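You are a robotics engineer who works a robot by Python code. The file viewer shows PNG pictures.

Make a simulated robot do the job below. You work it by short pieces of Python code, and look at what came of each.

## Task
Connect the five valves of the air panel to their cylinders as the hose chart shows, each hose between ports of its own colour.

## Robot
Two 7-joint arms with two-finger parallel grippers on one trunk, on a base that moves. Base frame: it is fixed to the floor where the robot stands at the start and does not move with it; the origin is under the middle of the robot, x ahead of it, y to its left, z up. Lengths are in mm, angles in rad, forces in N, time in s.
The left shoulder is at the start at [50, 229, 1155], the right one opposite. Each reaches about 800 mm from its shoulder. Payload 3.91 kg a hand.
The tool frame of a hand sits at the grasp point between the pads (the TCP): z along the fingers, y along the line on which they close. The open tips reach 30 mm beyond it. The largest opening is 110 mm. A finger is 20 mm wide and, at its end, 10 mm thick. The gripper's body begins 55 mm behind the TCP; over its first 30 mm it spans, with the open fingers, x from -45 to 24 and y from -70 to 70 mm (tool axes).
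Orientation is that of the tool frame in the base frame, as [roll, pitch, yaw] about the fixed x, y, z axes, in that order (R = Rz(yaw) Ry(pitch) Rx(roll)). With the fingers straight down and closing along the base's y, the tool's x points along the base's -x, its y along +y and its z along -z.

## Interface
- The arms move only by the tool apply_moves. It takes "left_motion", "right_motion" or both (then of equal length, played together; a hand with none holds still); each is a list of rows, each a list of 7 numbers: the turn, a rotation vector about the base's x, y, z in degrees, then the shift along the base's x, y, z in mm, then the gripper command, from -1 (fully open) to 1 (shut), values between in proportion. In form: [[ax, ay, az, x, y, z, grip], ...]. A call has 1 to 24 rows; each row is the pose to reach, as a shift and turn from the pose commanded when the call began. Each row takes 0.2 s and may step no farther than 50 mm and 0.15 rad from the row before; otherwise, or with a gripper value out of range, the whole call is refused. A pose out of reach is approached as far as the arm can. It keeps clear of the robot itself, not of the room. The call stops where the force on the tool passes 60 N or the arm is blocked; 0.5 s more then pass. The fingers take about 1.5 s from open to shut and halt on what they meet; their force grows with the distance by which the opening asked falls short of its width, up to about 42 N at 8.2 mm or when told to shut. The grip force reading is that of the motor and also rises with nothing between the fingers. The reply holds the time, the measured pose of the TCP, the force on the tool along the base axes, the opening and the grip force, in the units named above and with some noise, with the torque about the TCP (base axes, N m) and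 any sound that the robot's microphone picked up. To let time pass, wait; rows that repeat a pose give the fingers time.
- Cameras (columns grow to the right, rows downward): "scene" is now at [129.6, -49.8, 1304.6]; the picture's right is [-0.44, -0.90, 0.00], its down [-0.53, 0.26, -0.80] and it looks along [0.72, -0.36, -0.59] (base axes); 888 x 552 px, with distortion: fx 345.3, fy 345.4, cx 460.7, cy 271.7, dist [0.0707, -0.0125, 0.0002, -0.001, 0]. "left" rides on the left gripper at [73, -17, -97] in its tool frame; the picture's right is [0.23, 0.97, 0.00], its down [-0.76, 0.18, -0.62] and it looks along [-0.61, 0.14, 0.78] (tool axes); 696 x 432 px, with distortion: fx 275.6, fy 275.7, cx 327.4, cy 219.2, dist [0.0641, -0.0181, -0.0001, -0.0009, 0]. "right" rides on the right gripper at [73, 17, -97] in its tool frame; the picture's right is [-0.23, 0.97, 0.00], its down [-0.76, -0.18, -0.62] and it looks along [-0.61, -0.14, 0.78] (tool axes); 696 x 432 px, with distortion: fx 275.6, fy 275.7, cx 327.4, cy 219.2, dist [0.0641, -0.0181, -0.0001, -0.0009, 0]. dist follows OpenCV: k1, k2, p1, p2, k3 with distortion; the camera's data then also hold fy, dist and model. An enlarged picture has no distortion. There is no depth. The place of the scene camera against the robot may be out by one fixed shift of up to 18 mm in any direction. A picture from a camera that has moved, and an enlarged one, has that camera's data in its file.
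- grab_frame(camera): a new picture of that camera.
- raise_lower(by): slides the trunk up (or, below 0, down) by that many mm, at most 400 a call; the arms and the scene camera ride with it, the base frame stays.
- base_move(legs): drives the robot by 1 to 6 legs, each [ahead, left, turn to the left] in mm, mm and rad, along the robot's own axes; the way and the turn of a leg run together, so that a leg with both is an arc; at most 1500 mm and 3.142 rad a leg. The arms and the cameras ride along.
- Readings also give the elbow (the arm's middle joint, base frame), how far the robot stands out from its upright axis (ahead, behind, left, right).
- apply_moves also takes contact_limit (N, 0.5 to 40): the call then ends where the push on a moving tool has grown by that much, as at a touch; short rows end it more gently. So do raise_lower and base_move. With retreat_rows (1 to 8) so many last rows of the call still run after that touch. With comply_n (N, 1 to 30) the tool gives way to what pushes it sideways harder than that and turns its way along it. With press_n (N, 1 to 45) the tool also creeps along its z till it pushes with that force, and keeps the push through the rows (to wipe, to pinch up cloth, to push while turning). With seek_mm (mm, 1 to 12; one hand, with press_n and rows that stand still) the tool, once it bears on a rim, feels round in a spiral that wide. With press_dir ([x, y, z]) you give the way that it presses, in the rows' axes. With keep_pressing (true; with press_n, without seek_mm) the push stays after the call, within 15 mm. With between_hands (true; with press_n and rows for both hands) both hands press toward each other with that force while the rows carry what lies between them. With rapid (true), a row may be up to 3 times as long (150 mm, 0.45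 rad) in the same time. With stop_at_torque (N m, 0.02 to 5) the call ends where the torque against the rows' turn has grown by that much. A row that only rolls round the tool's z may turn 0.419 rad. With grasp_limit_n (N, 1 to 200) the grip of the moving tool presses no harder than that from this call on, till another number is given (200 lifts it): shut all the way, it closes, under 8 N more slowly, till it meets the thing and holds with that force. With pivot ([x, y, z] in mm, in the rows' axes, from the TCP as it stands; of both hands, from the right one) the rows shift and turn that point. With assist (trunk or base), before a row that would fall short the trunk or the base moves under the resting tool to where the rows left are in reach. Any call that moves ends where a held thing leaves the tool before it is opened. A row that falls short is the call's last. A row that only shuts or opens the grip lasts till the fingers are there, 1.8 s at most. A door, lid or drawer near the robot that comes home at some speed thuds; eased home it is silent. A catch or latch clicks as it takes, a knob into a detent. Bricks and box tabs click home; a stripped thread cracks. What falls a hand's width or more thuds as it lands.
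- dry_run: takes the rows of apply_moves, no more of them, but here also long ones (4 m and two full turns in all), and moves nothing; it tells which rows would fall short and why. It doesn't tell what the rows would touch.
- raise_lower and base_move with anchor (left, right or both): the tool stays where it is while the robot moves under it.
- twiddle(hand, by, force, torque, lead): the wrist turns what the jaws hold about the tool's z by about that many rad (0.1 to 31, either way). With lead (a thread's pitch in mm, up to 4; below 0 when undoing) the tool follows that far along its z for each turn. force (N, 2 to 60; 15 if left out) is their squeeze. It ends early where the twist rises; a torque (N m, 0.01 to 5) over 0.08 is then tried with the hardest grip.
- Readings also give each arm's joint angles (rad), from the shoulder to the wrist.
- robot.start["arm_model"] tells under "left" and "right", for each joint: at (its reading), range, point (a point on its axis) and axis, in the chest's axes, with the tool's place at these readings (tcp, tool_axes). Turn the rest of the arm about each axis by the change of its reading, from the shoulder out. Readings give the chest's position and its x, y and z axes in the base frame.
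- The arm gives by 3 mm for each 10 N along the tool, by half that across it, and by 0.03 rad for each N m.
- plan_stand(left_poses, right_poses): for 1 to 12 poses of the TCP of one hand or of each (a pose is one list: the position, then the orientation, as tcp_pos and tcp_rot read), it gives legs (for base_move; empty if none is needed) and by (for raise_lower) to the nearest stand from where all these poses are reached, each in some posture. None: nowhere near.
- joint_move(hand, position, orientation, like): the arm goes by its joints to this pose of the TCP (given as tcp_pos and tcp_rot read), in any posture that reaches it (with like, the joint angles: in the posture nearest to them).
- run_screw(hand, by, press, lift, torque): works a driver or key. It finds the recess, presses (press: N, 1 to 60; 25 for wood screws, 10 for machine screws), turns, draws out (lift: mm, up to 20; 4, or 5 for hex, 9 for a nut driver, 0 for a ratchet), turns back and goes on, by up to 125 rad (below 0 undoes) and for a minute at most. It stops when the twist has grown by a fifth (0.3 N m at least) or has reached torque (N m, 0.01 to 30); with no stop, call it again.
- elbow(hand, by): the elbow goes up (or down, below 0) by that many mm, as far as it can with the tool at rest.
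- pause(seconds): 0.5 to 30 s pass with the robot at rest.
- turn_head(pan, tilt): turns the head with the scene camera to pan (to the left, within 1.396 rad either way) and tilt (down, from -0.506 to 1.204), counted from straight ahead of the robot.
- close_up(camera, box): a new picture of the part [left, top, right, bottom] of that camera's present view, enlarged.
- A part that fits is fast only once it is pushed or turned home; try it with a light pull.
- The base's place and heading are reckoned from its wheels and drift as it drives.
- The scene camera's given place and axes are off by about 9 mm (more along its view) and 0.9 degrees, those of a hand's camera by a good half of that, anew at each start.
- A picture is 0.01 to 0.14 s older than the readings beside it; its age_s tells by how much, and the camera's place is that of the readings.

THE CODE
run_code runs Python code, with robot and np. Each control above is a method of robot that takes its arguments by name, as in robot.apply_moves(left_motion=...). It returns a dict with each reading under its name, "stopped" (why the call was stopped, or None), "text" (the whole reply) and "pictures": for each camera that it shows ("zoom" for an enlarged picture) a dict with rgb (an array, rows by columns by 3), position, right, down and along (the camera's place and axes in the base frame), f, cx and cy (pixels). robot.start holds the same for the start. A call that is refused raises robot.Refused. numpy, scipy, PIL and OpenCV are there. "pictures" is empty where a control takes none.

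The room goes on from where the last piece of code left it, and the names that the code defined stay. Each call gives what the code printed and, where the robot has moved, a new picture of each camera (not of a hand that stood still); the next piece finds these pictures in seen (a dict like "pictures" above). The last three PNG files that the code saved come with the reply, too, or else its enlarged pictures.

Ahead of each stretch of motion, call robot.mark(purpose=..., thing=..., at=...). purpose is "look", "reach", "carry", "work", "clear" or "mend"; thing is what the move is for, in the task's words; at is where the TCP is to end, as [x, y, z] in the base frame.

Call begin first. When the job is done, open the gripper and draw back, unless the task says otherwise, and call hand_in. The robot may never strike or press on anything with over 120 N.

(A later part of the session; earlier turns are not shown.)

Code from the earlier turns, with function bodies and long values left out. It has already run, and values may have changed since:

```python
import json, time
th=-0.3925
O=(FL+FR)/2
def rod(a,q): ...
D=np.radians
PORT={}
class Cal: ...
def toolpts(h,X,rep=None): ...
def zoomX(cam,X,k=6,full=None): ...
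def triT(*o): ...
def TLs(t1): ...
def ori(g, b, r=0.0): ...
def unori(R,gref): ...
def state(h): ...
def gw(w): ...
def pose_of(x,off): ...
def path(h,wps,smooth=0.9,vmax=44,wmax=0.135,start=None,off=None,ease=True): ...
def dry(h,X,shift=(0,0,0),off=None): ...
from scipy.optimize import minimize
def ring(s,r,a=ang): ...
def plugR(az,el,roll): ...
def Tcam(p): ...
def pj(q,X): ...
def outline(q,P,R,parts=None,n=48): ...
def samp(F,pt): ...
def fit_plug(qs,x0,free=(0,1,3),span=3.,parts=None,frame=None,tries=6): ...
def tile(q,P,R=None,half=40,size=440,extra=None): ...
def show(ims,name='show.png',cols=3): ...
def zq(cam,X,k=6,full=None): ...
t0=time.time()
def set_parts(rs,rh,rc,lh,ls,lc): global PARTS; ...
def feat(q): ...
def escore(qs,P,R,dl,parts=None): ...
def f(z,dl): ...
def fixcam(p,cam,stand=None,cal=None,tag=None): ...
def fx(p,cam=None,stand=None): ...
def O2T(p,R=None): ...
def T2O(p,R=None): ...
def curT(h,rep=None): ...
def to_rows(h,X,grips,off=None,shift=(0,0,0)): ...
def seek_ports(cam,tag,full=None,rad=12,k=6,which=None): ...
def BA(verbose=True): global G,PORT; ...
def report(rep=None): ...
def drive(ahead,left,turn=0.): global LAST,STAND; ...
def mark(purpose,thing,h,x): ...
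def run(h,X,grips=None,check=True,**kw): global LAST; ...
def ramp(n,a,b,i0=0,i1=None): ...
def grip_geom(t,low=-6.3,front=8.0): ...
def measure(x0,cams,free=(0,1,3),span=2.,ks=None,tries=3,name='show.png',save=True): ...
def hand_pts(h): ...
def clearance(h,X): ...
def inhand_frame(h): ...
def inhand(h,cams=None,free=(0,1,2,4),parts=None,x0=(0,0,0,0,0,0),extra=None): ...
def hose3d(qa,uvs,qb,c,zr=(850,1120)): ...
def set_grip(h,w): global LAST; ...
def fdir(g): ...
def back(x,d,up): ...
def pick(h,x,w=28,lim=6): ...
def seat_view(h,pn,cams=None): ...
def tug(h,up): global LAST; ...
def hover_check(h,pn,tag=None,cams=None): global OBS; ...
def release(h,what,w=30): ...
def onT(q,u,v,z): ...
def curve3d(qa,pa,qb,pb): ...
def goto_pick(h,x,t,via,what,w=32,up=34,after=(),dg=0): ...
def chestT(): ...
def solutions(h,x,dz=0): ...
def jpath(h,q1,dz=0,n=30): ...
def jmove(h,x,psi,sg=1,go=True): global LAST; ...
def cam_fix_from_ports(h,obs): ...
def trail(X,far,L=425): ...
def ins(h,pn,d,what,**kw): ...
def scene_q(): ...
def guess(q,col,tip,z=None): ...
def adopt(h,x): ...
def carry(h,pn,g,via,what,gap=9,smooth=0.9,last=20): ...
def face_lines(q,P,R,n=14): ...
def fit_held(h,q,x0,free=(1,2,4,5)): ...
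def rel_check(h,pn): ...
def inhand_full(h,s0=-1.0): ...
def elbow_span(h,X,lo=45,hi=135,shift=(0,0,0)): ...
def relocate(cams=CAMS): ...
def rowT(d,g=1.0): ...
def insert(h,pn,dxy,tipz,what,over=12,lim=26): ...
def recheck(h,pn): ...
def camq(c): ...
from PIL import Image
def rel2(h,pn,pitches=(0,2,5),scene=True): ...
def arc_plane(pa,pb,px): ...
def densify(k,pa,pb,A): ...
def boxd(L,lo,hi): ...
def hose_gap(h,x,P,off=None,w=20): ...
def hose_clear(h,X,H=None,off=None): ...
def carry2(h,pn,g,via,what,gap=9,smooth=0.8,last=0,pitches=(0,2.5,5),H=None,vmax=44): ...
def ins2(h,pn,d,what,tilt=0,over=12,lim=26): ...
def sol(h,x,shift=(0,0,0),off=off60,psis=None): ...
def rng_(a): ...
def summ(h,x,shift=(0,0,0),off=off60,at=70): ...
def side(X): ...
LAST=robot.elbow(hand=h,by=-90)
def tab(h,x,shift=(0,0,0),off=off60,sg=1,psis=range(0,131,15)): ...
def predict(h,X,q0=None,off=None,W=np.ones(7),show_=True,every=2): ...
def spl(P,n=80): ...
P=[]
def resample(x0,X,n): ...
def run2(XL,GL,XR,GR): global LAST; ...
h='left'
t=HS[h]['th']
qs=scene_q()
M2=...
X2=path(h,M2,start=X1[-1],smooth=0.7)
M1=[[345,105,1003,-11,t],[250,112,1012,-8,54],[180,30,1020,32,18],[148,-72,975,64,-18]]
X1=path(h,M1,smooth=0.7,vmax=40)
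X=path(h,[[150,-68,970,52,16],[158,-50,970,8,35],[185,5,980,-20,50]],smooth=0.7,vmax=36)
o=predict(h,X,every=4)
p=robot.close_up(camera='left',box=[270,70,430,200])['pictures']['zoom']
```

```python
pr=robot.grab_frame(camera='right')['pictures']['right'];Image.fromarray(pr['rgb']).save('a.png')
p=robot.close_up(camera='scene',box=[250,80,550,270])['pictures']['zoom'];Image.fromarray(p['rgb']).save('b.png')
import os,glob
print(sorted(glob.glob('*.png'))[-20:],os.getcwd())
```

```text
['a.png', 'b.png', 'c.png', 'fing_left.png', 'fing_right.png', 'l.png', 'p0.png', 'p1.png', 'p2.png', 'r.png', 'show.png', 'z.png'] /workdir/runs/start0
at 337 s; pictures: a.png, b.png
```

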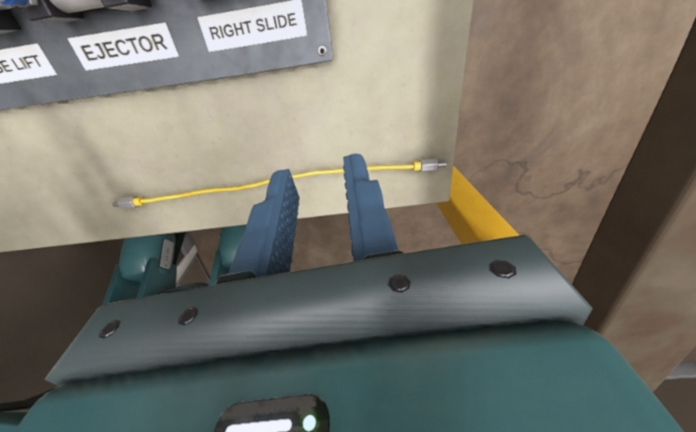

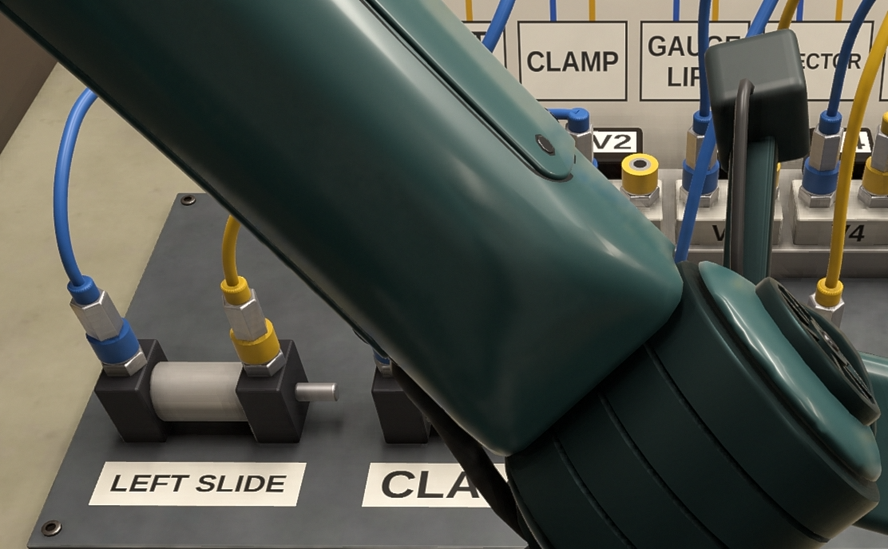

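```python
NS=14;LH_=404.
def rodE(T,A,B,axB,upA,upB,P):
    # T (b,N,3) raw directions; A start (vertical exit); B end point; axB hose exit direction at B
    T=T/np.linalg.norm(T,axis=2,keepdims=True);b=len(T);hh=LH_/NS
    Xp=A+np.concatenate([np.zeros((b,1,3)),np.cumsum(T*hh,1)],1)
    t0=np.tile([0,0,1.],(b,1,1));TT=np.concatenate([t0,T],1)
    c=np.clip((TT[:,:-1]*TT[:,1:]).sum(2),-1,1);sn=np.linalg.norm(np.cross(TT[:,:-1],TT[:,1:]),axis=2);ang=np.arctan2(sn,c)
    wgt=np.ones(NS);wgt[0]=P.get('kA',2)
    E=(0.5*wgt*ang**2/hh).sum(1)+(0.5*(Xp[:,1:,2]+Xp[:,:-1,2])-950).sum(1)*hh/P['l']**3
    E+=2e-4*((Xp[:,-1]-B)**2).sum(1)+2e-4*(np.maximum(864-Xp[:,:,2],0)**2).sum(1)
    n=np.tile(upA,(b,1)).astype(float)
    for i in range(NS):
        a,bb=TT[:,i],TT[:,i+1];n=n-((n*bb).sum(1)/(1+c[:,i]))[:,None]*(a+bb)
    t=T[:,-1];y=np.cross(t,n);tb=-axB;yb=np.cross(tb,upB)
    ps=D(P['psi']);n2=np.cos(ps)*n+np.sin(ps)*y;y2=np.cross(t,n2)
    tr=t@tb+n2@upB+y2@yb
    if P.get('law','weld')=='weld': E+=P['T0']*(3-tr)/2
    elif P['law']=='swivel': E+=P['T0']*(1-t@tb)
    elif P['law']=='sin2': E+=P['T0']*0.5*(1-(t@tb)**2)
    for (o,r) in P.get('posts',[]):
        M=np.concatenate([Xp,0.5*(Xp[:,1:]+Xp[:,:-1])],1);dd=np.linalg.norm(M[:,:,:2]-o,axis=2);E+=2e-5*(np.maximum(r-dd,0)**2).sum(1)
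    return E,Xp
def relax(T0,*args):
    def fg(z):
        Z=np.tile(z,(2*len(z)+1,1));k=np.arange(len(z));Z[1+k,k]+=1e-5;Z[1+len(z)+k,k]-=1e-5
        E,_=rodE(Z.reshape(len(Z),NS,3),*args);E=E*100
        return E[0],(E[1:1+len(z)]-E[1+len(z):])/2e-5
    r=minimize(fg,T0.ravel(),jac=True,method='L-BFGS-B',options=dict(maxiter=300))
    T=r.x.reshape(NS,3);T/=np.linalg.norm(T,axis=1,keepdims=True);return T,rodE(T[None],*args)[1][0]
def T_from(Pts):
    C=spl(Pts,400);s=np.r_[0,np.cumsum(np.linalg.norm(np.diff(C,axis=0),axis=1))];k=np.searchsorted(s,np.linspace(0,s[-1],NS+1)).clip(0,399)
    T=np.diff(C[k],axis=0);return T/np.linalg.norm(T,axis=1,keepdims=True),s[-1]
def dist_to(Xp,Pts):
    C=spl(Xp,200);return np.array([np.linalg.norm(C-p,axis=1).min() for p in np.array(Pts,float)])
top=lambda pn:PORT[pn]+[0,0,31]
V2bP=[top('LSb'),[302,339,1004],[346,336,1018],[387,321,1009],[421,297,989],[447,256,964],[454,213,950],[444,159,950],top('V2b')]
tailP=[top('LSy')]+[np.array(p) for p in P if False]
tailP=[top('LSy'),[278,261,973],[271,243,1000],[260,211,1015],[245,173,1012],[230,131,991],[211,81,959],[191,26,921],[170,-33,879],[163,-55.5,858]]
b1P=[top('CLb'),[282,190,990],[292,165,1030],[314,135,1078],[342,132,1105],[374,136,1111],[400,145,1102],[419,158,1087],[429,172,1059],[431,179,1005],top('V1b')]
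for nm,Pts,ax in (('V2b',V2bP,[0,0,1.]),('tail',tailP,fdir(64))):
    T,Ls=T_from(Pts);print(nm,'length',round(Ls))
    for l in (100,120,150,200,300):
        Pm=dict(l=l,T0=0,psi=0,law='swivel');T2,Xp=relax(T,np.array(Pts[0],float),np.array(Pts[-1],float),np.array(ax),np.array([1.,0,0]),np.array([1.,0,0]) if nm=='V2b' else np.array([0,0,1.]),Pm)
        print(l,dist_to(Xp,Pts[1:-1]).round().tolist(),'apex',Xp[:,2].max().round(),'end dir',(-T2[-1]).round(2))
print(T_from(b1P)[1])
```

```text
V2b length 407
100 [10.0, 22.0, 31.0, 40.0, 52.0, 53.0, 33.0] apex 998.0 end dir [ 0.15  0.72 -0.68]
120 [2.0, 7.0, 12.0, 14.0, 15.0, 13.0, 5.0] apex 1026.0 end dir [ 0.35  0.93 -0.07]
150 [18.0, 58.0, 99.0, 135.0, 133.0, 106.0, 56.0] apex 1082.0 end dir [-0.3   0.5   0.82]
200 [18.0, 58.0, 98.0, 135.0, 133.0, 106.0, 57.0] apex 1082.0 end dir [-0.29  0.48  0.83]
300 [18.0, 58.0, 98.0, 135.0, 134.0, 106.0, 57.0] apex 1082.0 end dir [-0.29  0.48  0.83]
tail length 418
100 [4.0, 5.0, 18.0, 29.0, 37.0, 49.0, 46.0, 16.0] apex 997.0 end dir [0.34 0.94 0.1 ]
120 [4.0, 3.0, 11.0, 16.0, 18.0, 21.0, 20.0, 8.0] apex 1004.0 end dir [0.32 0.88 0.36]
150 [4.0, 3.0, 10.0, 14.0, 11.0, 10.0, 9.0, 5.0] apex 1005.0 end dir [0.3  0.82 0.49]
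200 [3.0, 3.0, 11.0, 13.0, 9.0, 7.0, 5.0, 3.0] apex 1004.0 end dir [0.29 0.8  0.53]
300 [3.0, 4.0, 11.0, 13.0, 8.0, 5.0, 4.0, 3.0] apex 1004.0 end dir [0.29 0.79 0.55]
409.01705134335094
at 337 s; pictures: none, as the robot has not moved
```

```python
def arch(a,b,lean=12):
    a,b=np.array(a,float),np.array(b,float);s=np.linspace(0,np.pi,9);c=b-a;n=np.cross(c,[0,0,1.]);n/=np.linalg.norm(n)
    up=np.cos(D(lean))*np.array([0,0,1.])+np.sin(D(lean))*n
    return [a+c*(1-np.cos(x))/2+up*140*np.sin(x) for x in s]
ex=np.array([1.,0,0]);ez=np.array([0,0,1.])
for law in ('swivel','sin2'):
  for l in (105,115,125):
    for T0 in (0,1/300,1/150,1/75,1/35):
        Pm=dict(l=l,T0=T0,psi=0,law=law)
        T2,Xp=relax(T_from(V2bP)[0],top('LSb'),top('V2b'),ez,ex,ex,Pm);e=dist_to(Xp,V2bP[1:-1]).mean()
        s=f'{law} l{l} T0 {T0:.4f} V2b err {e:.0f} enddir z {-T2[-1][2]:.2f} |'
        for a,b in (('RSy','V4y'),('EJb','V3b'),('CLb','V1b')):
            T2,Xp=relax(T_from(arch(top(a),top(b)))[0],top(a),top(b),ez,ex,ex,Pm);s+=f' {b} apex {Xp[:,2].max():.0f} end {np.degrees(np.arccos(-T2[-1][2])):.0f}'
        print(s)
```

```text
swivel l105 T0 0.0000 V2b err 25 enddir z -0.56 | V4y apex 1003 end 124 V3b apex 1002 end 132 V1b apex 1003 end 129
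swivel l105 T0 0.0033 V2b err 14 enddir z -0.30 | V4y apex 1009 end 108 V3b apex 1006 end 118 V1b apex 1006 end 123
swivel l105 T0 0.0067 V2b err 8 enddir z 0.13 | V4y apex 1018 end 83 V3b apex 1013 end 97 V1b apex 1010 end 107
swivel l105 T0 0.0133 V2b err 87 enddir z 0.93 | V4y apex 1078 end 21 V3b apex 1059 end 41 V1b apex 1046 end 51
swivel l105 T0 0.0286 V2b err 87 enddir z 0.97 | V4y apex 1076 end 14 V3b apex 1108 end 1 V1b apex 1118 end 7
swivel l115 T0 0.0000 V2b err 4 enddir z -0.26 | V4y apex 1016 end 105 V3b apex 1014 end 116 V1b apex 1012 end 122
swivel l115 T0 0.0033 V2b err 24 enddir z 0.25 | V4y apex 1034 end 75 V3b apex 1025 end 92 V1b apex 1021 end 102
swivel l115 T0 0.0067 V2b err 87 enddir z 0.89 | V4y apex 1080 end 27 V3b apex 1065 end 49 V1b apex 1050 end 65
swivel l115 T0 0.0133 V2b err 87 enddir z 0.93 | V4y apex 1079 end 21 V3b apex 1109 end 0 V1b apex 1117 end 11
swivel l115 T0 0.0286 V2b err 87 enddir z 0.97 | V4y apex 1077 end 14 V3b apex 1109 end 0 V1b apex 1118 end 7
swivel l125 T0 0.0000 V2b err 25 enddir z 0.15 | V4y apex 1037 end 81 V3b apex 1030 end 96 V1b apex 1027 end 105
swivel l125 T0 0.0033 V2b err 87 enddir z 0.86 | V4y apex 1081 end 31 V3b apex 1078 end 45 V1b apex 1063 end 64
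swivel l125 T0 0.0067 V2b err 87 enddir z 0.89 | V4y apex 1080 end 27 V3b apex 1109 end 0 V1b apex 1117 end 13
swivel l125 T0 0.0133 V2b err 87 enddir z 0.93 | V4y apex 1079 end 21 V3b apex 1109 end 0 V1b apex 1118 end 10
swivel l125 T0 0.0286 V2b err 87 enddir z 0.97 | V4y apex 1077 end 14 V3b apex 1109 end 0 V1b apex 1119 end 6
sin2 l105 T0 0.0000 V2b err 25 enddir z -0.56 | V4y apex 1003 end 124 V3b apex 1002 end 132 V1b apex 1003 end 129
sin2 l105 T0 0.0033 V2b err 30 enddir z -0.67 | V4y apex 1001 end 132 V3b apex 1000 end 139 V1b apex 999 end 143
sin2 l105 T0 0.0067 V2b err 35 enddir z -0.76 | V4y apex 999 end 139 V3b apex 1001 end 136 V1b apex 1003 end 144
sin2 l105 T0 0.0133 V2b err 41 enddir z -0.87 | V4y apex 997 end 150 V3b apex 1004 end 132 V1b apex 998 end 156
sin2 l105 T0 0.0286 V2b err 49 enddir z -0.95 | V4y apex 1076 end 14 V3b apex 1108 end 1 V1b apex 1118 end 7
sin2 l115 T0 0.0000 V2b err 4 enddir z -0.26 | V4y apex 1016 end 105 V3b apex 1014 end 116 V1b apex 1012 end 122
sin2 l115 T0 0.0033 V2b err 10 enddir z -0.39 | V4y apex 1013 end 113 V3b apex 1011 end 124 V1b apex 1010 end 131
sin2 l115 T0 0.0067 V2b err 18 enddir z -0.56 | V4y apex 1009 end 124 V3b apex 1006 end 134 V1b apex 1009 end 129
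sin2 l115 T0 0.0133 V2b err 30 enddir z -0.79 | V4y apex 1079 end 22 V3b apex 1109 end 0 V1b apex 1117 end 11
sin2 l115 T0 0.0286 V2b err 42 enddir z -0.93 | V4y apex 1077 end 14 V3b apex 1109 end 0 V1b apex 1118 end 7
sin2 l125 T0 0.0000 V2b err 25 enddir z 0.15 | V4y apex 1037 end 81 V3b apex 1030 end 96 V1b apex 1027 end 105
sin2 l125 T0 0.0033 V2b err 87 enddir z 0.85 | V4y apex 1081 end 32 V3b apex 1027 end 102 V1b apex 1021 end 114
sin2 l125 T0 0.0067 V2b err 87 enddir z 0.89 | V4y apex 1080 end 28 V3b apex 1109 end 0 V1b apex 1117 end 13
sin2 l125 T0 0.0133 V2b err 19 enddir z -0.66 | V4y apex 1079 end 22 V3b apex 1109 end 0 V1b apex 1118 end 10
sin2 l125 T0 0.0286 V2b err 36 enddir z -0.91 | V4y apex 1078 end 15 V3b apex 1109 end 0 V1b apex 1119 end 6
at 337 s; pictures: none, as the robot has not moved
```

```python
def plug_frame(x,thg=58):
    x=np.array(list(x)+[0]*(6-len(x)),float);el=D(x[4]+90-thg);f=fdir(x[3]);Rr=rod(f,D(x[5]))
    d=Rr@(np.cos(el)*f+np.sin(el)*ez);up=Rr@(-np.sin(el)*f+np.cos(el)*ez);return x[:3]+19.5*d,d,up
def simpath(T,X,Pm,A=None,upA=None,thg=58):
    A=top('LSy') if A is None else A;upA=fdir(64) if upA is None else upA;out=[]
    for x in X:
        B,d,up=plug_frame(x,thg);T,Xp=relax(T+1e-3*np.random.default_rng(0).normal(size=T.shape),A,B,d,upA,up,Pm);out.append((Xp,np.degrees(np.arccos(np.clip(-T[-1]@d,-1,1)))))
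    return T,out
def img_err(q,Xp,px):
    C=pj(q,spl(Xp,300));return np.mean([np.linalg.norm(C-p,axis=1).min() for p in np.array(px,float)])
qs=scene_q();qlnow=camq('left')
lin=lambda W,n:np.array([np.array(a,float)+(np.array(b,float)-a)*(i+1)/n for a,b in zip(W[:-1],W[1:]) for i in range(n)])
A1=lin([[153.6,-72,858,75,-32],[152,-58,930,74,-22],[165,0,1005,60,8],[200,90,1018,15,35],[262,122,1002,-8,55]],3)
AL=np.array([[148.4,-73.3,974.9,63.8,-18]])
A2=lin([AL[0],[150,-68,970,52,16],[158,-50,970,8,35],[184.2,5.4,981.6,-20,50.3]],3)
pxAL=[(335,150),(360,139),(395,145),(440,165),(490,192),(540,218)];pxNow=[(300,132),(230,95),(160,55),(70,0)]
T00=T_from(tailP)[0]
import time;t0=time.time()
sets=[dict(l=l,T0=T0,psi=0,law='sin2') for l in (118,128) for T0 in (0.01,0.02)]+[dict(l=120,T0=0.025,psi=p,law='weld') for p in range(-180,180,45)]
for Pm in sets:
    Pm['posts']=[(PORT['CLb'][:2]+[15,0],10)]*0
    T,o1=simpath(T00,A1,Pm);T,oa=simpath(T00,AL,Pm);T,o2=simpath(T,A2,Pm)
    Xp=o1[-1][0]
    print(Pm['law'],Pm['l'],Pm['T0'],Pm['psi'],'| try1 sw',round(o1[-1][1]),'d(bend)',dist_to(Xp,[[295,69,958]]).round(),'apex',Xp[:,2].max().round(),'| al err',round(img_err(qs,oa[0][0],pxAL),1),round(oa[0][1]),'| try2 sw',round(o2[-1][1]),'err',round(img_err(qlnow,o2[-1][0],pxNow)),'apex',o2[-1][0][:,2].max().round(),round(time.time()-t0))
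```

```text
Traceback (most recent call last):
  File "code163", line 11, in <module>
    qs=scene_q();qlnow=camq('left')
  File "code71", line 3, in scene_q
    def scene_q(): return Tcam(fixcam(robot.grab_frame(camera='scene')['pictures']['scene'],'scene'))
                          ~~~~^^^^^^^^^^^^^^^^^^^^^^^^^^^^^^^^^^^^^^^^^^^^^^^^^^^^^^^^^^^^^^^^^^^^^^^
  File "code25", line 11, in Tcam
    q=dict(p);Q=Rz(-th);q.update(position=T2(p['position']),right=Q@p['right'],down=Q@p['down'],along=Q@p['along']);return q
                                          ~~^^^^^^^^^^^^^^^
TypeError: 'numpy.ndarray' object is not callable
at 337 s; pictures: none, as the robot has not moved
```

```python
import linecache,re,types
src={}
for i in range(1,200):
    ls=linecache.getlines(f'code{i}')
    if ls: src[i]=''.join(ls)
print(len(src))
for i,s_ in src.items():
    for m in re.finditer(r'^(def T2\b.*(\n[ ]+.*)*|T2 ?=.*)',s_,re.M): print(i,m.group(0))
defs={}
for i,s_ in src.items():
    for m in re.finditer(r'^def (\w+)\(|^(\w+) ?= ?lambda',s_,re.M): defs.setdefault(m.group(1) or m.group(2),[]).append(i)
print('clobbered',[(k,v) for k,v in defs.items() if not callable(globals().get(k))])
print('redefined late',[(k,v) for k,v in defs.items() if len(v)>1 and v[-1]>125 and v[0]<=125])
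```

```text
164
6 def T2(X):
    X=np.array(X,float)-O; c,s=np.cos(th),np.sin(th)
    return np.array([c*X[0]+s*X[1],-s*X[0]+c*X[1],X[2]])
clobbered [('T2', [6]), ('lin', [163])]
redefined late []
at 337 s; pictures: none, as the robot has not moved
```

```python
def T2(X):
    X=np.array(X,float)-O; c,s=np.cos(th),np.sin(th)
    return np.array([c*X[0]+s*X[1],-s*X[0]+c*X[1],X[2]])
import dis
used=set()
def gl(co):
    for ins_ in dis.get_instructions(co):
        if ins_.opname=='LOAD_GLOBAL': used.add(ins_.argval)
    for c_ in co.co_consts:
        if isinstance(c_,types.CodeType): gl(c_)
for k_,v_ in list(globals().items()):
    if isinstance(v_,types.FunctionType) and v_.__code__.co_filename.startswith('code'): gl(v_.__code__)
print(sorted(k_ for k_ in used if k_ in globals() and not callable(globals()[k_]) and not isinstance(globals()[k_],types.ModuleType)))
print(state('left').round(1))
qs=scene_q();qlnow=camq('left')
def linp(W,n): return np.array([np.array(a,float)+(np.array(b,float)-a)*(i+1)/n for a,b in zip(W[:-1],W[1:]) for i in range(n)])
AT1=linp([[153.6,-72,858,75,-32],[152,-58,930,74,-22],[165,0,1005,60,8],[200,90,1018,15,35],[262,122,1002,-8,55]],3)
ATL=np.array([[148.4,-73.3,974.9,63.8,-18]])
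AT2=linp([ATL[0],[150,-68,970,52,16],[158,-50,970,8,35],[184.2,5.4,981.6,-20,50.3]],3)
pxAL=[(335,150),(360,139),(395,145),(440,165),(490,192),(540,218)];pxNow=[(300,132),(230,95),(160,55),(70,0)]
Tinit=T_from(tailP)[0]
import time
def replay(sets):
  t0_=time.time()
  for Pm in sets:
    Tq,o1=simpath(Tinit,AT1,Pm);Tq,oa=simpath(Tinit,ATL,Pm);Tq,o2=simpath(Tq,AT2,Pm)
    Xp=o1[-1][0]
    print(Pm['law'],Pm['l'],Pm['T0'],Pm['psi'],'| try1 sw',round(o1[-1][1]),'d(bend)',dist_to(Xp,[[295,69,958]]).round(),'apex',Xp[:,2].max().round(),'| al err',round(img_err(qs,oa[0][0],pxAL),1),round(oa[0][1]),'| try2 sw',round(o2[-1][1]),'err',round(img_err(qlnow,o2[-1][0],pxNow)),'apex',o2[-1][0][:,2].max().round(),round(time.time()-t0_))
replay([dict(l=l_,T0=k_,psi=0,law='sin2') for l_ in (118,128) for k_ in (0.01,0.02)]+[dict(l=120,T0=0.025,psi=p_,law='weld') for p_ in range(-180,180,45)])
```

```text
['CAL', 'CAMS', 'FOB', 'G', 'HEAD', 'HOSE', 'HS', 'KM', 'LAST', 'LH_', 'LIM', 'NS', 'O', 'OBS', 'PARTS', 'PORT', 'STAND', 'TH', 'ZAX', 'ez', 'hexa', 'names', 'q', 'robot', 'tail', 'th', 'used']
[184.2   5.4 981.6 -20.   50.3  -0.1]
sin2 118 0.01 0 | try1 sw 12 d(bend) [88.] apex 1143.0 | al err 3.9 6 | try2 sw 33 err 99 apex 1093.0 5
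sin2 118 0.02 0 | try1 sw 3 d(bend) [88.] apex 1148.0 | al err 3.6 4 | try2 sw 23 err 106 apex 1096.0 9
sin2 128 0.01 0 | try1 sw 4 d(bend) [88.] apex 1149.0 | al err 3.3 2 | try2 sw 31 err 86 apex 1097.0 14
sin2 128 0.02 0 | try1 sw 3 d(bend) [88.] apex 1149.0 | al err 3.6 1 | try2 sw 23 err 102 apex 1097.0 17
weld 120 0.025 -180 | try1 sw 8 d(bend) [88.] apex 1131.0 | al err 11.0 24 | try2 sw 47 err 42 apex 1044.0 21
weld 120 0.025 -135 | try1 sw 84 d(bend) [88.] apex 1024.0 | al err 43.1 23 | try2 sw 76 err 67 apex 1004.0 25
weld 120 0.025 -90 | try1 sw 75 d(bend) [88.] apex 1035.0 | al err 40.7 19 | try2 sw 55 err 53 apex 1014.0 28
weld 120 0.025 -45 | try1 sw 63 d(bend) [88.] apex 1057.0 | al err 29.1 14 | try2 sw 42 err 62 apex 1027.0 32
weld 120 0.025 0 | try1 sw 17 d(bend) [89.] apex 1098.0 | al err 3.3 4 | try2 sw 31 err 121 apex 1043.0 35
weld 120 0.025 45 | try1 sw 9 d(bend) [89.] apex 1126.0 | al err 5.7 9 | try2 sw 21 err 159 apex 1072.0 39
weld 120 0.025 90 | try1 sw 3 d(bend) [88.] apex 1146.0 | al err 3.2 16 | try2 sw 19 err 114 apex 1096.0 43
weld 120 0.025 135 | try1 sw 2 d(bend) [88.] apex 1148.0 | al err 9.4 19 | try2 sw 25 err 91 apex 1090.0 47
at 337 s; pictures: none, as the robot has not moved
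```

```python
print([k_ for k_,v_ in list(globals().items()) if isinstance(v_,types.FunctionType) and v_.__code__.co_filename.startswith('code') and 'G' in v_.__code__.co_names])
replay([dict(l=l_,T0=0,psi=0,law='swivel') for l_ in (100,110,120)]+[dict(l=115,T0=k_,psi=0,law='sin2') for k_ in (0.003,0.006)]+[dict(l=115,T0=0.008,psi=p_,law='weld') for p_ in range(-180,180,60)])
```

```text
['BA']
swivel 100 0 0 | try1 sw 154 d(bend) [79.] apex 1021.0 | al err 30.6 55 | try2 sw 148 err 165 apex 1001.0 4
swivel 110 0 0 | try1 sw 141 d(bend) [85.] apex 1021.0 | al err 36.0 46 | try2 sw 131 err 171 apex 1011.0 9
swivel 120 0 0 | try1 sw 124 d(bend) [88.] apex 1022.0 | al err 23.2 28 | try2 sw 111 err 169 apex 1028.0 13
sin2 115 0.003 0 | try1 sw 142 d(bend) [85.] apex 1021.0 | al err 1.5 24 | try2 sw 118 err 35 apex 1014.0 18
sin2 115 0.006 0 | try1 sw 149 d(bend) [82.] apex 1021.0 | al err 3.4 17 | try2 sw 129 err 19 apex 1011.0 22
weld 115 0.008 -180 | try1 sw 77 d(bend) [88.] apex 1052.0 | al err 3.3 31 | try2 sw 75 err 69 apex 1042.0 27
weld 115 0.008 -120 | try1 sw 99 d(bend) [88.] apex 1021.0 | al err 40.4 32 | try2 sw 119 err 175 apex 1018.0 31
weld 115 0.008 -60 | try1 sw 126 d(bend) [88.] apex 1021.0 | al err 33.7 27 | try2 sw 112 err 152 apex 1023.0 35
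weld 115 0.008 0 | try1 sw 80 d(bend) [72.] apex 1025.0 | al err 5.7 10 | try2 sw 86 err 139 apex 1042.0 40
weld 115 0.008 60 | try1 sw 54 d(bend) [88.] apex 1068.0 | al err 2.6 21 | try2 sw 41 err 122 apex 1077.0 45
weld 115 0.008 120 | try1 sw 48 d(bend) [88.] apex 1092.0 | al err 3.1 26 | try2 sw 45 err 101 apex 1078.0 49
at 337 s; pictures: none, as the robot has not moved
```

```python
for l_ in (118,123,128):
    for k_ in (0.004,0.006,0.008):
        Pm=dict(l=l_,T0=k_,psi=0,law='sin2')
        Tq,Xp=relax(T_from(V2bP)[0],top('LSb'),top('V2b'),ez,ex,ex,Pm);s_=f'   V2b err {dist_to(Xp,V2bP[1:-1]).mean():.0f} z {-Tq[-1][2]:.2f}'
        for a_,b_ in (('RSy','V4y'),('EJb','V3b'),('CLb','V1b')):
            Tq,Xp=relax(T_from(arch(top(a_),top(b_),6))[0],top(a_),top(b_),ez,ex,ex,Pm);s_+=f' {b_} apex {Xp[:,2].max():.0f} end {np.degrees(np.arccos(-Tq[-1][2])):.0f}'
        replay([Pm]);print(s_)
```

```text
sin2 118 0.004 0 | try1 sw 141 d(bend) [85.] apex 1021.0 | al err 4.4 14 | try2 sw 114 err 42 apex 1018.0 5
   V2b err 4 z -0.29 V4y apex 1017 end 107 V3b apex 1012 end 124 V1b apex 1011 end 123
sin2 118 0.006 0 | try1 sw 146 d(bend) [84.] apex 1021.0 | al err 4.4 10 | try2 sw 123 err 30 apex 1015.0 5
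   V2b err 9 z -0.41 V4y apex 1080 end 29 V3b apex 1010 end 124 V1b apex 1012 end 133
sin2 118 0.008 0 | try1 sw 145 d(bend) [51.] apex 1021.0 | al err 4.1 8 | try2 sw 43 err 104 apex 1083.0 5
   V2b err 15 z -0.54 V4y apex 1080 end 26 V3b apex 1109 end 0 V1b apex 1013 end 128
sin2 123 0.004 0 | try1 sw 134 d(bend) [87.] apex 1021.0 | al err 3.3 4 | try2 sw 95 err 70 apex 1032.0 5
   V2b err 87 z 0.86 V4y apex 1080 end 31 V3b apex 1021 end 110 V1b apex 1017 end 120
sin2 123 0.006 0 | try1 sw 134 d(bend) [55.] apex 1021.0 | al err 3.2 4 | try2 sw 40 err 94 apex 1091.0 5
   V2b err 87 z 0.88 V4y apex 1080 end 28 V3b apex 1109 end 0 V1b apex 1116 end 15
sin2 123 0.008 0 | try1 sw 9 d(bend) [88.] apex 1146.0 | al err 3.3 3 | try2 sw 35 err 90 apex 1096.0 4
   V2b err 87 z 0.90 V4y apex 1080 end 26 V3b apex 1109 end 0 V1b apex 1117 end 13
sin2 128 0.004 0 | try1 sw 117 d(bend) [63.] apex 1028.0 | al err 2.7 2 | try2 sw 41 err 85 apex 1094.0 5
   V2b err 87 z 0.86 V4y apex 1081 end 31 V3b apex 1109 end 1 V1b apex 1026 end 110
sin2 128 0.006 0 | try1 sw 8 d(bend) [88.] apex 1147.0 | al err 3.0 2 | try2 sw 36 err 81 apex 1097.0 3
   V2b err 87 z 0.88 V4y apex 1080 end 28 V3b apex 1109 end 1 V1b apex 1117 end 14
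sin2 128 0.008 0 | try1 sw 5 d(bend) [88.] apex 1148.0 | al err 3.2 2 | try2 sw 34 err 83 apex 1097.0 4
   V2b err 87 z 0.90 V4y apex 1080 end 26 V3b apex 1109 end 1 V1b apex 1117 end 12
at 337 s; pictures: none, as the robot has not moved
```

```python
def axpose(p,az,el,tw,lean=0,thg=58,gref=0):
    R=ori(az,el-90+thg,0);d=np.cos(D(el))*fdir(az)+np.sin(D(el))*ez
    R=rod(fdir(az),D(-lean))@rod(d,D(tw))@R
    return np.array([*p,*unori(R,az+tw)])
def chord_az(p): 
    c=top('LSy')[:2]-np.array(p[:2]);return np.degrees(np.arctan2(c[1],c[0]))
print(plug_frame(axpose([0,0,0],70,60,-50,0))[1].round(2),plug_frame(axpose([0,0,0],70,90,-50,10))[1].round(2))
def cand(lean):
    W=[([148,-70,965],20,-8,0),([160,-35,960],45,-45,lean*0.6),([185,5,975],65,-80,lean),([230,60,1005],85,-96,lean),([285,90,1010],90,-103,lean)]
    return [axpose(p,chord_az(p),el,tw,ln) for p,el,tw,ln in W]+[np.array([345,90,1000,-14,58+lean*0.6,0]),np.array([400,76,985,-14,58,0]),np.array([424,68.8,959,-14,58,0])]
fam=[dict(l=115,T0=0.006,psi=0,law='sin2'),dict(l=118,T0=0.006,psi=0,law='sin2'),dict(l=118,T0=0.008,psi=0,law='sin2'),dict(l=115,T0=0.012,psi=0,law='weld'),dict(l=115,T0=0.012,psi=90,law='weld')]
for lean in (0,8):
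    W=cand(lean);print(np.round(W).tolist());X=linp(W,2)
    for Pm in fam:
        Tq,_=simpath(Tinit,[W[0]],Pm);Tq,o_=simpath(Tq,X,Pm)
        s_=''
        for (Xp,sw),x in list(zip(o_,X))[1::2]:
            c=Xp[-1]-Xp[0];nn=np.cross(c,ez);nn/=np.linalg.norm(nn);s_+=f' [{sw:.0f} z{Xp[7,2]:.0f} lat{(Xp[7]-Xp[0])@nn:.0f}]'
        print(Pm['law'],Pm['l'],Pm['T0'],Pm['psi'],s_)
```

```text
[0.17 0.47 0.87] [-0.16  0.06  0.98]
[[148.0, -70.0, 965.0, 66.0, -12.0, -8.0], [160.0, -35.0, 960.0, 33.0, 23.0, -30.0], [185.0, 5.0, 975.0, -9.0, 53.0, -25.0], [230.0, 60.0, 1005.0, -20.0, 59.0, -5.0], [285.0, 90.0, 1010.0, -12.0, 58.0, -0.0], [345.0, 90.0, 1000.0, -14.0, 58.0, 0.0], [400.0, 76.0, 985.0, -14.0, 58.0, 0.0], [424.0, 69.0, 959.0, -14.0, 58.0, 0.0]]
sin2 115 0.006 0  [45 z1024 lat72] [109 z973 lat99] [142 z967 lat114] [145 z966 lat122] [143 z963 lat120] [139 z963 lat112] [132 z959 lat107]
sin2 118 0.006 0  [10 z1067 lat-0] [99 z989 lat-102] [138 z975 lat-116] [142 z973 lat-124] [140 z971 lat-122] [135 z971 lat-114] [127 z968 lat-109]
sin2 118 0.008 0  [9 z1067 lat0] [11 z1099 lat0] [16 z1131 lat-0] [13 z1140 lat0] [12 z1135 lat0] [18 z1120 lat-2] [19 z1103 lat0]
weld 115 0.012 0  [30 z1035 lat65] [55 z1030 lat98] [80 z1038 lat118] [94 z1023 lat127] [111 z992 lat126] [119 z981 lat118] [114 z972 lat112]
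weld 115 0.012 90  [26 z1043 lat-58] [10 z1099 lat-8] [13 z1131 lat-8] [22 z1117 lat-79] [43 z1062 lat-117] [60 z1023 lat-113] [66 z1004 lat-105]
[[148.0, -70.0, 965.0, 66.0, -12.0, -8.0], [160.0, -35.0, 960.0, 31.0, 26.0, -34.0], [185.0, 5.0, 975.0, -13.0, 62.0, -26.0], [230.0, 60.0, 1005.0, -20.0, 66.0, -4.0], [285.0, 90.0, 1010.0, -11.0, 66.0, 2.0], [345.0, 90.0, 1000.0, -14.0, 63.0, 0.0], [400.0, 76.0, 985.0, -14.0, 58.0, 0.0], [424.0, 69.0, 959.0, -14.0, 58.0, 0.0]]
sin2 115 0.006 0  [42 z1025 lat72] [98 z979 lat101] [135 z966 lat114] [138 z965 lat121] [140 z963 lat120] [139 z963 lat112] [132 z959 lat107]
sin2 118 0.006 0  [23 z1054 lat45] [74 z1016 lat103] [130 z975 lat117] [134 z972 lat124] [136 z970 lat122] [135 z971 lat114] [127 z968 lat109]
sin2 118 0.008 0  [12 z1064 lat23] [22 z1087 lat51] [137 z968 lat113] [140 z967 lat121] [141 z965 lat120] [141 z965 lat111] [133 z960 lat106]
weld 115 0.012 0  [30 z1030 lat69] [53 z1023 lat100] [77 z1032 lat119] [90 z1019 lat127] [106 z990 lat126] [119 z981 lat118] [114 z972 lat112]
weld 115 0.012 90  [25 z1048 lat-53] [10 z1097 lat23] [24 z1119 lat54] [33 z1118 lat69] [62 z1065 lat113] [77 z1034 lat115] [76 z1015 lat110]
at 337 s; pictures: none, as the robot has not moved
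```

```python
def candW(lean):
    W=[([148,-72,965],18,-8,0),([163,-38,958],42,-45,lean*0.5),([192,5,975],64,-80,lean),([240,60,1005],84,-96,lean)]
    return [axpose(p,chord_az(p),el,tw,ln) for p,el,tw,ln in W]
W=candW(9);print(np.round(W).tolist())
XA=path(h,[[160,-48,975,25,15],W[0]],smooth=0.7,vmax=40)
XB=path(h,W[1:],start=W[0],smooth=0.6,vmax=32)
XC=path(h,[[290,90,1008,-12,65,0],[345,92,1000,-14,62,0],[400,76,985,-14,58,0],[424,68.8,959,-14,58,0]],start=W[-1],smooth=0.6,vmax=32)
print(len(XA),len(XB),len(XC),clearance(h,list(XA)+list(XB)+list(XC)),{k:v for k,v in hose_clear(h,list(XA)+list(XB)).items() if v[0]<40})
o=predict(h,list(XA)+list(XB)+list(XC)+[XC[-1]-[0,0,36,0,0,0]],every=3)
print(dry(h,list(XA[(len(XA)-1)%2::2])+list(XB[(len(XB)-1)%2::2])+list(XC[(len(XC)-1)%2::2])+[XC[-1]-[0,0,38,0,0,0]]))
```

```text
[[148.0, -72.0, 965.0, 66.0, -14.0, -8.0], [163.0, -38.0, 958.0, 34.0, 23.0, -35.0], [192.0, 5.0, 975.0, -12.0, 63.0, -27.0], [240.0, 60.0, 1005.0, -18.0, 68.0, -5.0]]
16 17 9 {'wall': 358.0, 'rail': 400.0, 'table': 97.0, 'chart': 63.0, 'ports': 26.0} {'5b': (38, 'fing', 32)}
[183   2 981 -17  48] [ 2.12 -0.06 -2.11  2.13 -2.28  1.14  2.18] [  87.  270. 1324.] 133.5 0.34
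[174 -18 979   0  35] [ 2.07 -0.16 -1.97  1.87 -1.8   1.23  2.07] [  87.  238. 1312.] 129.0 0.24
[164 -39 976  17  21] [ 1.98 -0.22 -1.88  1.6  -1.5   1.34  2.06] [  95.  219. 1285.] 122.0 0.18
[157 -54 973  35   8] [ 1.9  -0.2  -1.84  1.46 -1.34  1.35  2.2 ] [ 104.  225. 1264.] 116.00000000000001 0.2
[152 -65 968  54  -5] [ 1.84 -0.1  -1.81  1.5  -1.29  1.21  2.46] [ 114.  254. 1250.] 111.5 0.3
[148 -72 965  66 -14] [ 1.82 -0.02 -1.81  1.6  -1.34  1.05  2.7 ] [ 118.  279. 1244.] 110.0 0.31
[153 -61 963  55  -1] [ 1.92 -0.07 -1.88  1.71 -1.53  1.05  2.73] [ 109.  264. 1272.] 117.5 0.27
[160 -45 959  40  15] [ 2.02 -0.12 -1.99  1.92 -1.93  1.05  2.96] [  96.  250. 1298.] 126.5 0.04
[173 -24 964  18  36] [ 1.97 -0.1  -2.04  2.06 -2.29  1.24  2.94] [ 103.  257. 1285.] 125.5 0.06
[187  -2 972  -4  56] [ 2.03 -0.11 -2.22  2.18 -2.64  1.3   2.94] [  97.  255. 1298.] 134.5 0.06
[225  43 996 -16  66] [ 2.17 -0.07 -2.4   2.24 -2.8   1.24  2.77] [  80.  271. 1336.] 146.5 0.06
[ 251   67 1006  -17   67] [ 2.25 -0.06 -2.48  2.21 -2.8   1.16  2.69] [  67.  273. 1355.] 152.5 0.06
[ 328   91 1002  -13   63] [ 2.23  0.   -2.54  1.98 -2.72  0.89  2.5 ] [  73.  294. 1349.] 153.0 0.02
[404  75 977 -14  58] [ 2.07 -0.02 -2.54  1.6  -2.59  0.63  2.27] [  97.  287. 1307.] 150.5 0.02
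[424  69 923 -14  58] [ 1.89 -0.05 -2.54  1.44 -2.66  0.63  2.26] [ 116.  280. 1254.] 147.0 0.02
every row is in reach
at 337 s; pictures: scene
```

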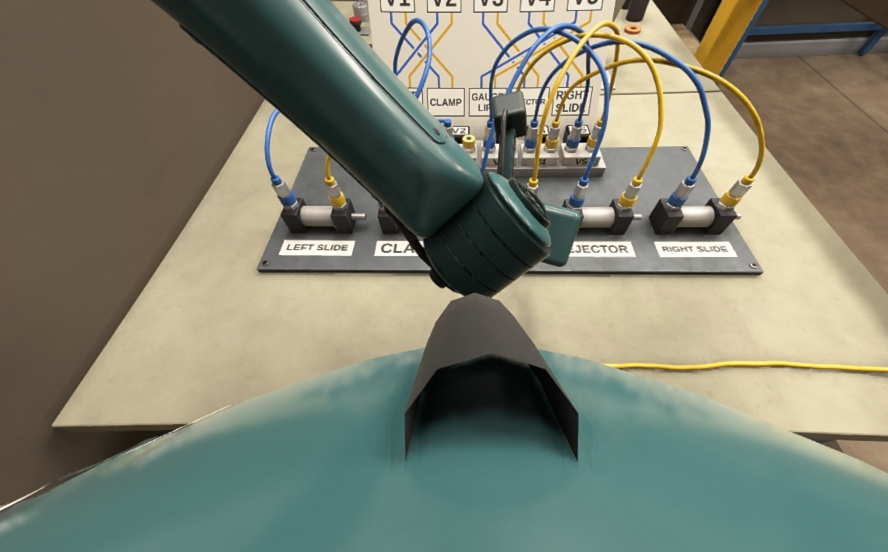

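```python
def candW(lean):
    W=[([150,-72,965],16,-14,0),([170,-40,958],40,-58,lean*0.5),([205,2,972],62,-88,lean),([250,55,1000],82,-98,lean)]
    return [axpose(p,chord_az(p),el,tw,ln) for p,el,tw,ln in W]
W=candW(6);print(np.round(W).tolist())
XA=path(h,[[160,-50,975,25,12],W[0]],smooth=0.7,vmax=40)
XB=path(h,W[1:],start=W[0],smooth=0.6,vmax=32)
XC=path(h,[[295,88,1005,-12,63,0],[345,92,1000,-14,61,0],[400,76,985,-14,58,0],[424,68.8,959,-14,58,0]],start=W[-1],smooth=0.6,vmax=32)
print(len(XA),len(XB),len(XC),clearance(h,list(XA)+list(XB)+list(XC)),{k:v for k,v in hose_clear(h,list(XA)+list(XB)).items() if v[0]<40})
o=predict(h,list(XA)+list(XB)+list(XC)+[XC[-1]-[0,0,36,0,0,0]],every=3)
print(dry(h,list(XA[(len(XA)-1)%2::2])+list(XB[(len(XB)-1)%2::2])+list(XC[(len(XC)-1)%2::2])+[XC[-1]-[0,0,38,0,0,0]]))
for Pm in fam[:3]+[dict(l=120,T0=0.008,psi=0,law='sin2')]:
    Tq,_=simpath(Tinit,ATL,Pm);Tq,_=simpath(Tq,AT2,Pm);Tq,o_=simpath(Tq,list(XA[1::2])+list(XB[1::2]),Pm);s_=''
    for (Xp,sw) in o_[len(XA[1::2])-2:]:
        c=Xp[-1]-Xp[0];nn=np.cross(c,ez);nn/=np.linalg.norm(nn);s_+=f' [{sw:.0f} z{Xp[7,2]:.0f} lat{(Xp[7]-Xp[0])@nn:.0f}]'
    print(Pm['l'],Pm['T0'],s_)
```

```text
[[150.0, -72.0, 965.0, 65.0, -16.0, -13.0], [170.0, -40.0, 958.0, 23.0, 29.0, -43.0], [205.0, 2.0, 972.0, -17.0, 64.0, -28.0], [250.0, 55.0, 1000.0, -17.0, 65.0, -7.0]]
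16 16 8 {'wall': 359.0, 'rail': 402.0, 'table': 91.0, 'chart': 63.0, 'ports': 26.0} {'5b': (26, 'fing', 31)}
[180  -4 980 -12  44] [ 2.11 -0.09 -2.06  2.05 -2.1   1.16  2.13] [  86.  260. 1322.] 132.0 0.31
[171 -25 978   5  29] [ 2.04 -0.17 -1.94  1.77 -1.67  1.26  2.03] [  90.  233. 1304.] 126.5 0.23
[162 -46 975  22  15] [ 1.92 -0.21 -1.84  1.52 -1.44  1.37  2.05] [ 101.  223. 1270.] 117.5 0.19
[156 -58 971  40   2] [ 1.86 -0.14 -1.81  1.49 -1.34  1.28  2.26] [ 111.  244. 1255.] 112.5 0.26
[152 -68 967  59 -11] [ 1.81 -0.01 -1.8   1.63 -1.41  1.07  2.6 ] [ 119.  282. 1243.] 109.0 0.39
[151 -70 965  63 -13] [ 1.83  0.01 -1.82  1.71 -1.5   0.98  2.75] [ 118.  290. 1247.] 110.5 0.25
[159 -58 962  46   4] [ 1.94 -0.05 -1.92  1.84 -1.79  0.99  2.82] [ 108.  272. 1278.] 119.5 0.18
[168 -43 959  27  24] [ 1.85 -0.01 -1.97  2.05 -2.35  1.18  2.98] [ 117.  282. 1252.] 116.5 0.02
[189 -18 965   2  47] [ 1.91 -0.   -2.12  2.14 -2.63  1.23  2.88] [ 113.  287. 1267.] 124.0 0.12
[218  17 980 -17  64] [ 2.34 -0.36 -2.55  2.2   0.27 -1.1   0.18] [  36.  186. 1360.] 167.5 0.02
[ 250   55 1000  -17   65] [ 2.34 -0.19 -2.54  2.19  0.34 -1.05 -0.24] [  47.  235. 1370.] 162.0 0.02
[ 316   89 1003  -13   62] [ 2.26 -0.02 -2.54  2.01  0.45 -0.9  -0.61] [  67.  286. 1356.] 154.5 0.02
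[402  75 979 -14  58] [ 2.08 -0.02 -2.54  1.62  0.56 -0.63 -0.87] [  96.  288. 1309.] 150.5 0.02
[424  69 923 -14  58] [ 1.89 -0.05 -2.54  1.44  0.48 -0.63 -0.89] [ 116.  280. 1254.] 147.0 0.02
every row is in reach
115 0.006  [20 z1015 lat-42] [18 z1014 lat-32] [22 z1018 lat-43] [28 z1023 lat-52] [35 z1025 lat-62] [49 z1019 lat-78] [78 z995 lat-95] [109 z973 lat-100] [136 z966 lat-110] [145 z966 lat-115]
118 0.006  [12 z1028 lat-30] [6 z1029 lat-0] [12 z1032 lat-26] [17 z1039 lat-35] [18 z1050 lat-35] [24 z1056 lat48] [37 z1058 lat69] [79 z1008 lat104] [122 z975 lat113] [130 z973 lat117]
118 0.008  [9 z1031 lat-24] [5 z1030 lat0] [8 z1036 lat-18] [11 z1045 lat-24] [10 z1057 lat-16] [7 z1070 lat10] [8 z1086 lat7] [16 z1093 lat37] [25 z1106 lat59] [137 z967 lat113]
120 0.008  [7 z1035 lat-18] [4 z1031 lat-0] [6 z1039 lat-12] [9 z1048 lat-17] [8 z1058 lat-10] [6 z1070 lat5] [7 z1086 lat4] [11 z1096 lat24] [16 z1115 lat37] [21 z1120 lat48]
at 337 s; pictures: scene
```

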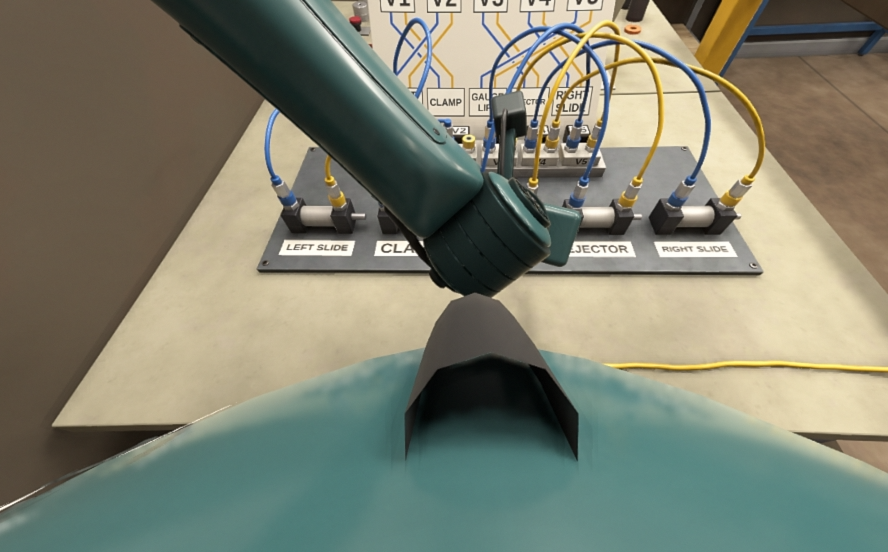

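```python
def dense(tws,lean=7,n=5):
    K=np.array([[150,-74,965,16,tws[0],lean*0.6],[166,-40,958,40,tws[1],lean*0.9],[198,2,972,62,tws[2],lean],[248,55,1000,82,tws[3],lean]],float)
    K=np.vstack([K[:1],linp(K,n)])
    return [axpose(k[:3],chord_az(k[:3]),k[3],k[4],k[5]) for k in K]
qstart=predict(h,XA,show_=False)[-1][1]
for tws in ([-5,-25,-55,-85],[-5,-35,-65,-88],[0,-15,-45,-80],[-8,-30,-60,-92],[-15,-40,-65,-90]):
    Wd=dense(tws);XA=path(h,[[160,-52,975,25,12],Wd[0]],smooth=0.7,vmax=40)
    XB=path(h,Wd[1:],start=Wd[0],smooth=0.3,vmax=32)
    XC=path(h,[[295,88,1005,-10,63,0],[345,92,1000,-13,61,0],[400,76,985,-14,58,0],[424,68.8,959,-14,58,0]],start=Wd[-1],smooth=0.6,vmax=32)
    o=predict(h,list(XA)+list(XB)+list(XC)+[XC[-1]-[0,0,36,0,0,0]],show_=False);Q=np.array([a[1] for a in o])
    print(tws,len(XB),'qmin',Q.min(0).round(2),'qmax',Q.max(0).round(2),'end',Q[-1].round(2))
```

```text
[-5, -25, -55, -85] 15 qmin [ 1.81 -0.21 -2.54  1.44 -2.66  0.6   2.02] qmax [ 2.28  0.   -1.79  2.13 -1.3   1.38  2.98] end [ 1.89 -0.05 -2.54  1.44 -2.66  0.63  2.26]
[-5, -35, -65, -88] 15 qmin [ 1.81 -0.21 -2.54  1.44 -2.66  0.6   2.02] qmax [ 2.23  0.02 -1.79  2.15 -1.3   1.38  2.98] end [ 1.89 -0.05 -2.54  1.44 -2.66  0.63  2.26]
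[0, -15, -45, -80] 15 qmin [ 1.79 -0.28 -2.55  1.41 -2.66  0.6   2.02] qmax [ 2.32  0.   -1.78  2.13 -1.25  1.38  2.95] end [ 1.89 -0.05 -2.54  1.44 -2.66  0.63  2.26]
[-8, -30, -60, -92] 15 qmin [ 1.81 -0.21 -2.54  1.44 -2.68  0.6   2.02] qmax [ 2.27  0.01 -1.79  2.18 -1.33  1.38  2.98] end [ 1.89 -0.05 -2.54  1.44 -2.66  0.63  2.26]
[-15, -40, -65, -90] 14 qmin [ 1.8  -0.21 -2.54  1.44 -2.66  0.6   2.02] qmax [ 2.2   0.05 -1.8   2.16 -1.37  1.4   2.98] end [ 1.89 -0.05 -2.54  1.44 -2.66  0.63  2.26]
at 337 s; pictures: none, as the robot has not moved
```

```python
Wd=dense([-3,-22,-50,-84]);XA=path(h,[[160,-52,975,25,12],Wd[0]],smooth=0.7,vmax=40)
XB=path(h,Wd[1:],start=Wd[0],smooth=0.3,vmax=30)
tt=dry(h,list(XA[(len(XA)-1)%2::2])+list(XB));print(tt,len(XA),len(XB))
if 'every row' in tt:
    mark('mend','yellow hose folded at its plug',h,Wd[0])
    ok=run(h,XA,check=False)
    mark('carry','yellow hose plug to V2 yellow port',h,np.array([424,68.8,938,-14,58,0]))
    if ok:
        XB=path(h,Wd[1:],smooth=0.3,vmax=30);ok=run(h,XB,check=False)
    report()
    p=robot.close_up(camera='left',box=[270,70,430,200])['pictures']['zoom'];Image.fromarray(p['rgb']).save('a.png')
```

```text
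every row is in reach 16 15
t 344.1 stopped: None
EXTRA {"left joints allow a turn about the tool's z of": [1.222, -1.047]}
left x [ 249.    57.3 1000.9   -3.7   64.1   -8.1] w 17.0 gf 41.8 F [-0.1 -1.1  0. ] q [ 2.08 -0.01 -2.27  2.13 -2.55  1.34  2.54] E [  93.  286. 1313.]
right x [ 149.1 -342.  1085.1    4.9    5.3    0.1] w 27.9 gf 0.1 F [ 0.7 -0.2 -0.2] q [ 1.71  1.46 -1.29  1.92 -1.44  1.87  0.41] E [-121. -465. 1187.]
chest [-229.7   69.5 1172.8]
at 344 s; pictures: scene, left, a.png
```

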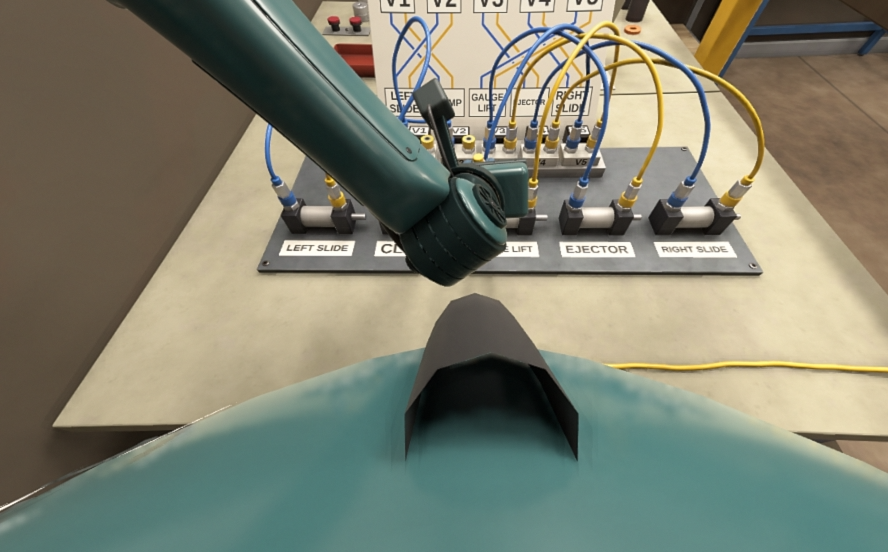

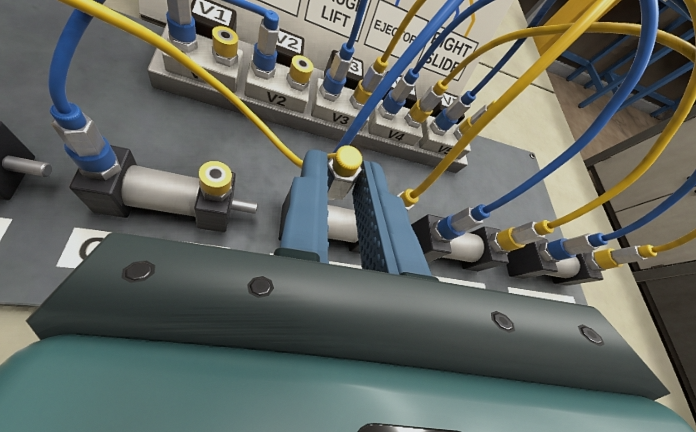

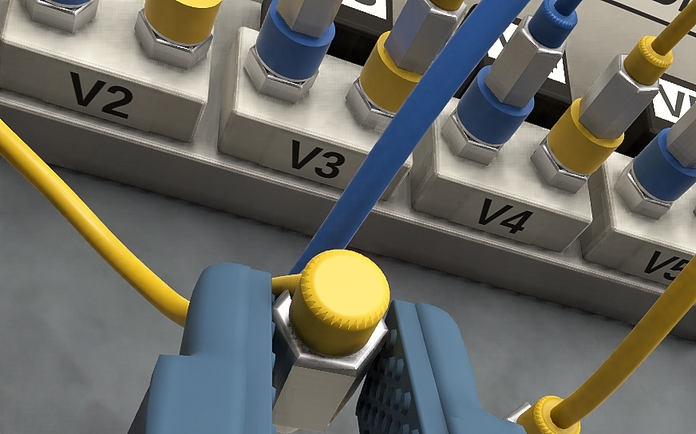

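```python
X=path(h,[[292,80,1018,-10,60,-2],[350,90,1005,-13,58,0],[408,73,990,-14,58,0]],smooth=0.6,vmax=28);print(len(X),{k:v for k,v in hose_clear(h,X).items() if v[0]<40})
o=predict(h,list(X)+[[424,68.8,959,-14,58,0],[424,68.8,923,-14,58,0]],every=4)
ok=run(h,X);report()
p=robot.close_up(camera='left',box=[250,110,410,270])['pictures']['zoom'];Image.fromarray(p['rgb']).save('a.png')
p=robot.close_up(camera='scene',box=[370,90,530,200])['pictures']['zoom'];Image.fromarray(p['rgb']).save('b.png')
```

```text
8 {'3b': (19, 'fing', 7), '5b': (-3, 'body', 5), '1b': (-3, 'body', 4)}
[ 280   73 1012   -8   61] [ 2.16  0.09 -2.31  2.09 -2.55  1.13  2.37] [  83.  316. 1333.] 139.0 0.25
[383  80 997 -14  58] [ 2.08  0.1  -2.42  1.72 -2.54  0.73  2.11] [  94.  322. 1311.] 141.5 0.15
[424  69 923 -14  58] [ 1.83  0.04 -2.43  1.44 -2.66  0.67  2.11] [ 121.  301. 1238.] 138.5 0.13
t 346.5 stopped: None
EXTRA {"left joints allow a turn about the tool's z of": [5.236, -2.094]}
left x [409.7  71.3 988.3 -14.   58.2  -0.2] w 17.0 gf 41.7 F [-0.3  0.2  0.4] q [ 1.9   0.18 -2.23  1.59 -2.52  0.77  1.85] E [ 107.  344. 1261.]
right x [ 149.2 -342.1 1085.2    4.9    5.3    0.1] w 27.9 gf 0.0 F [-0.1 -0.   0.6] q [ 1.71  1.46 -1.29  1.92 -1.44  1.87  0.41] E [-119. -462. 1184.]
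chest [-230.5   70.2 1172.3]
at 346 s; pictures: scene, left, a.png, b.png
```

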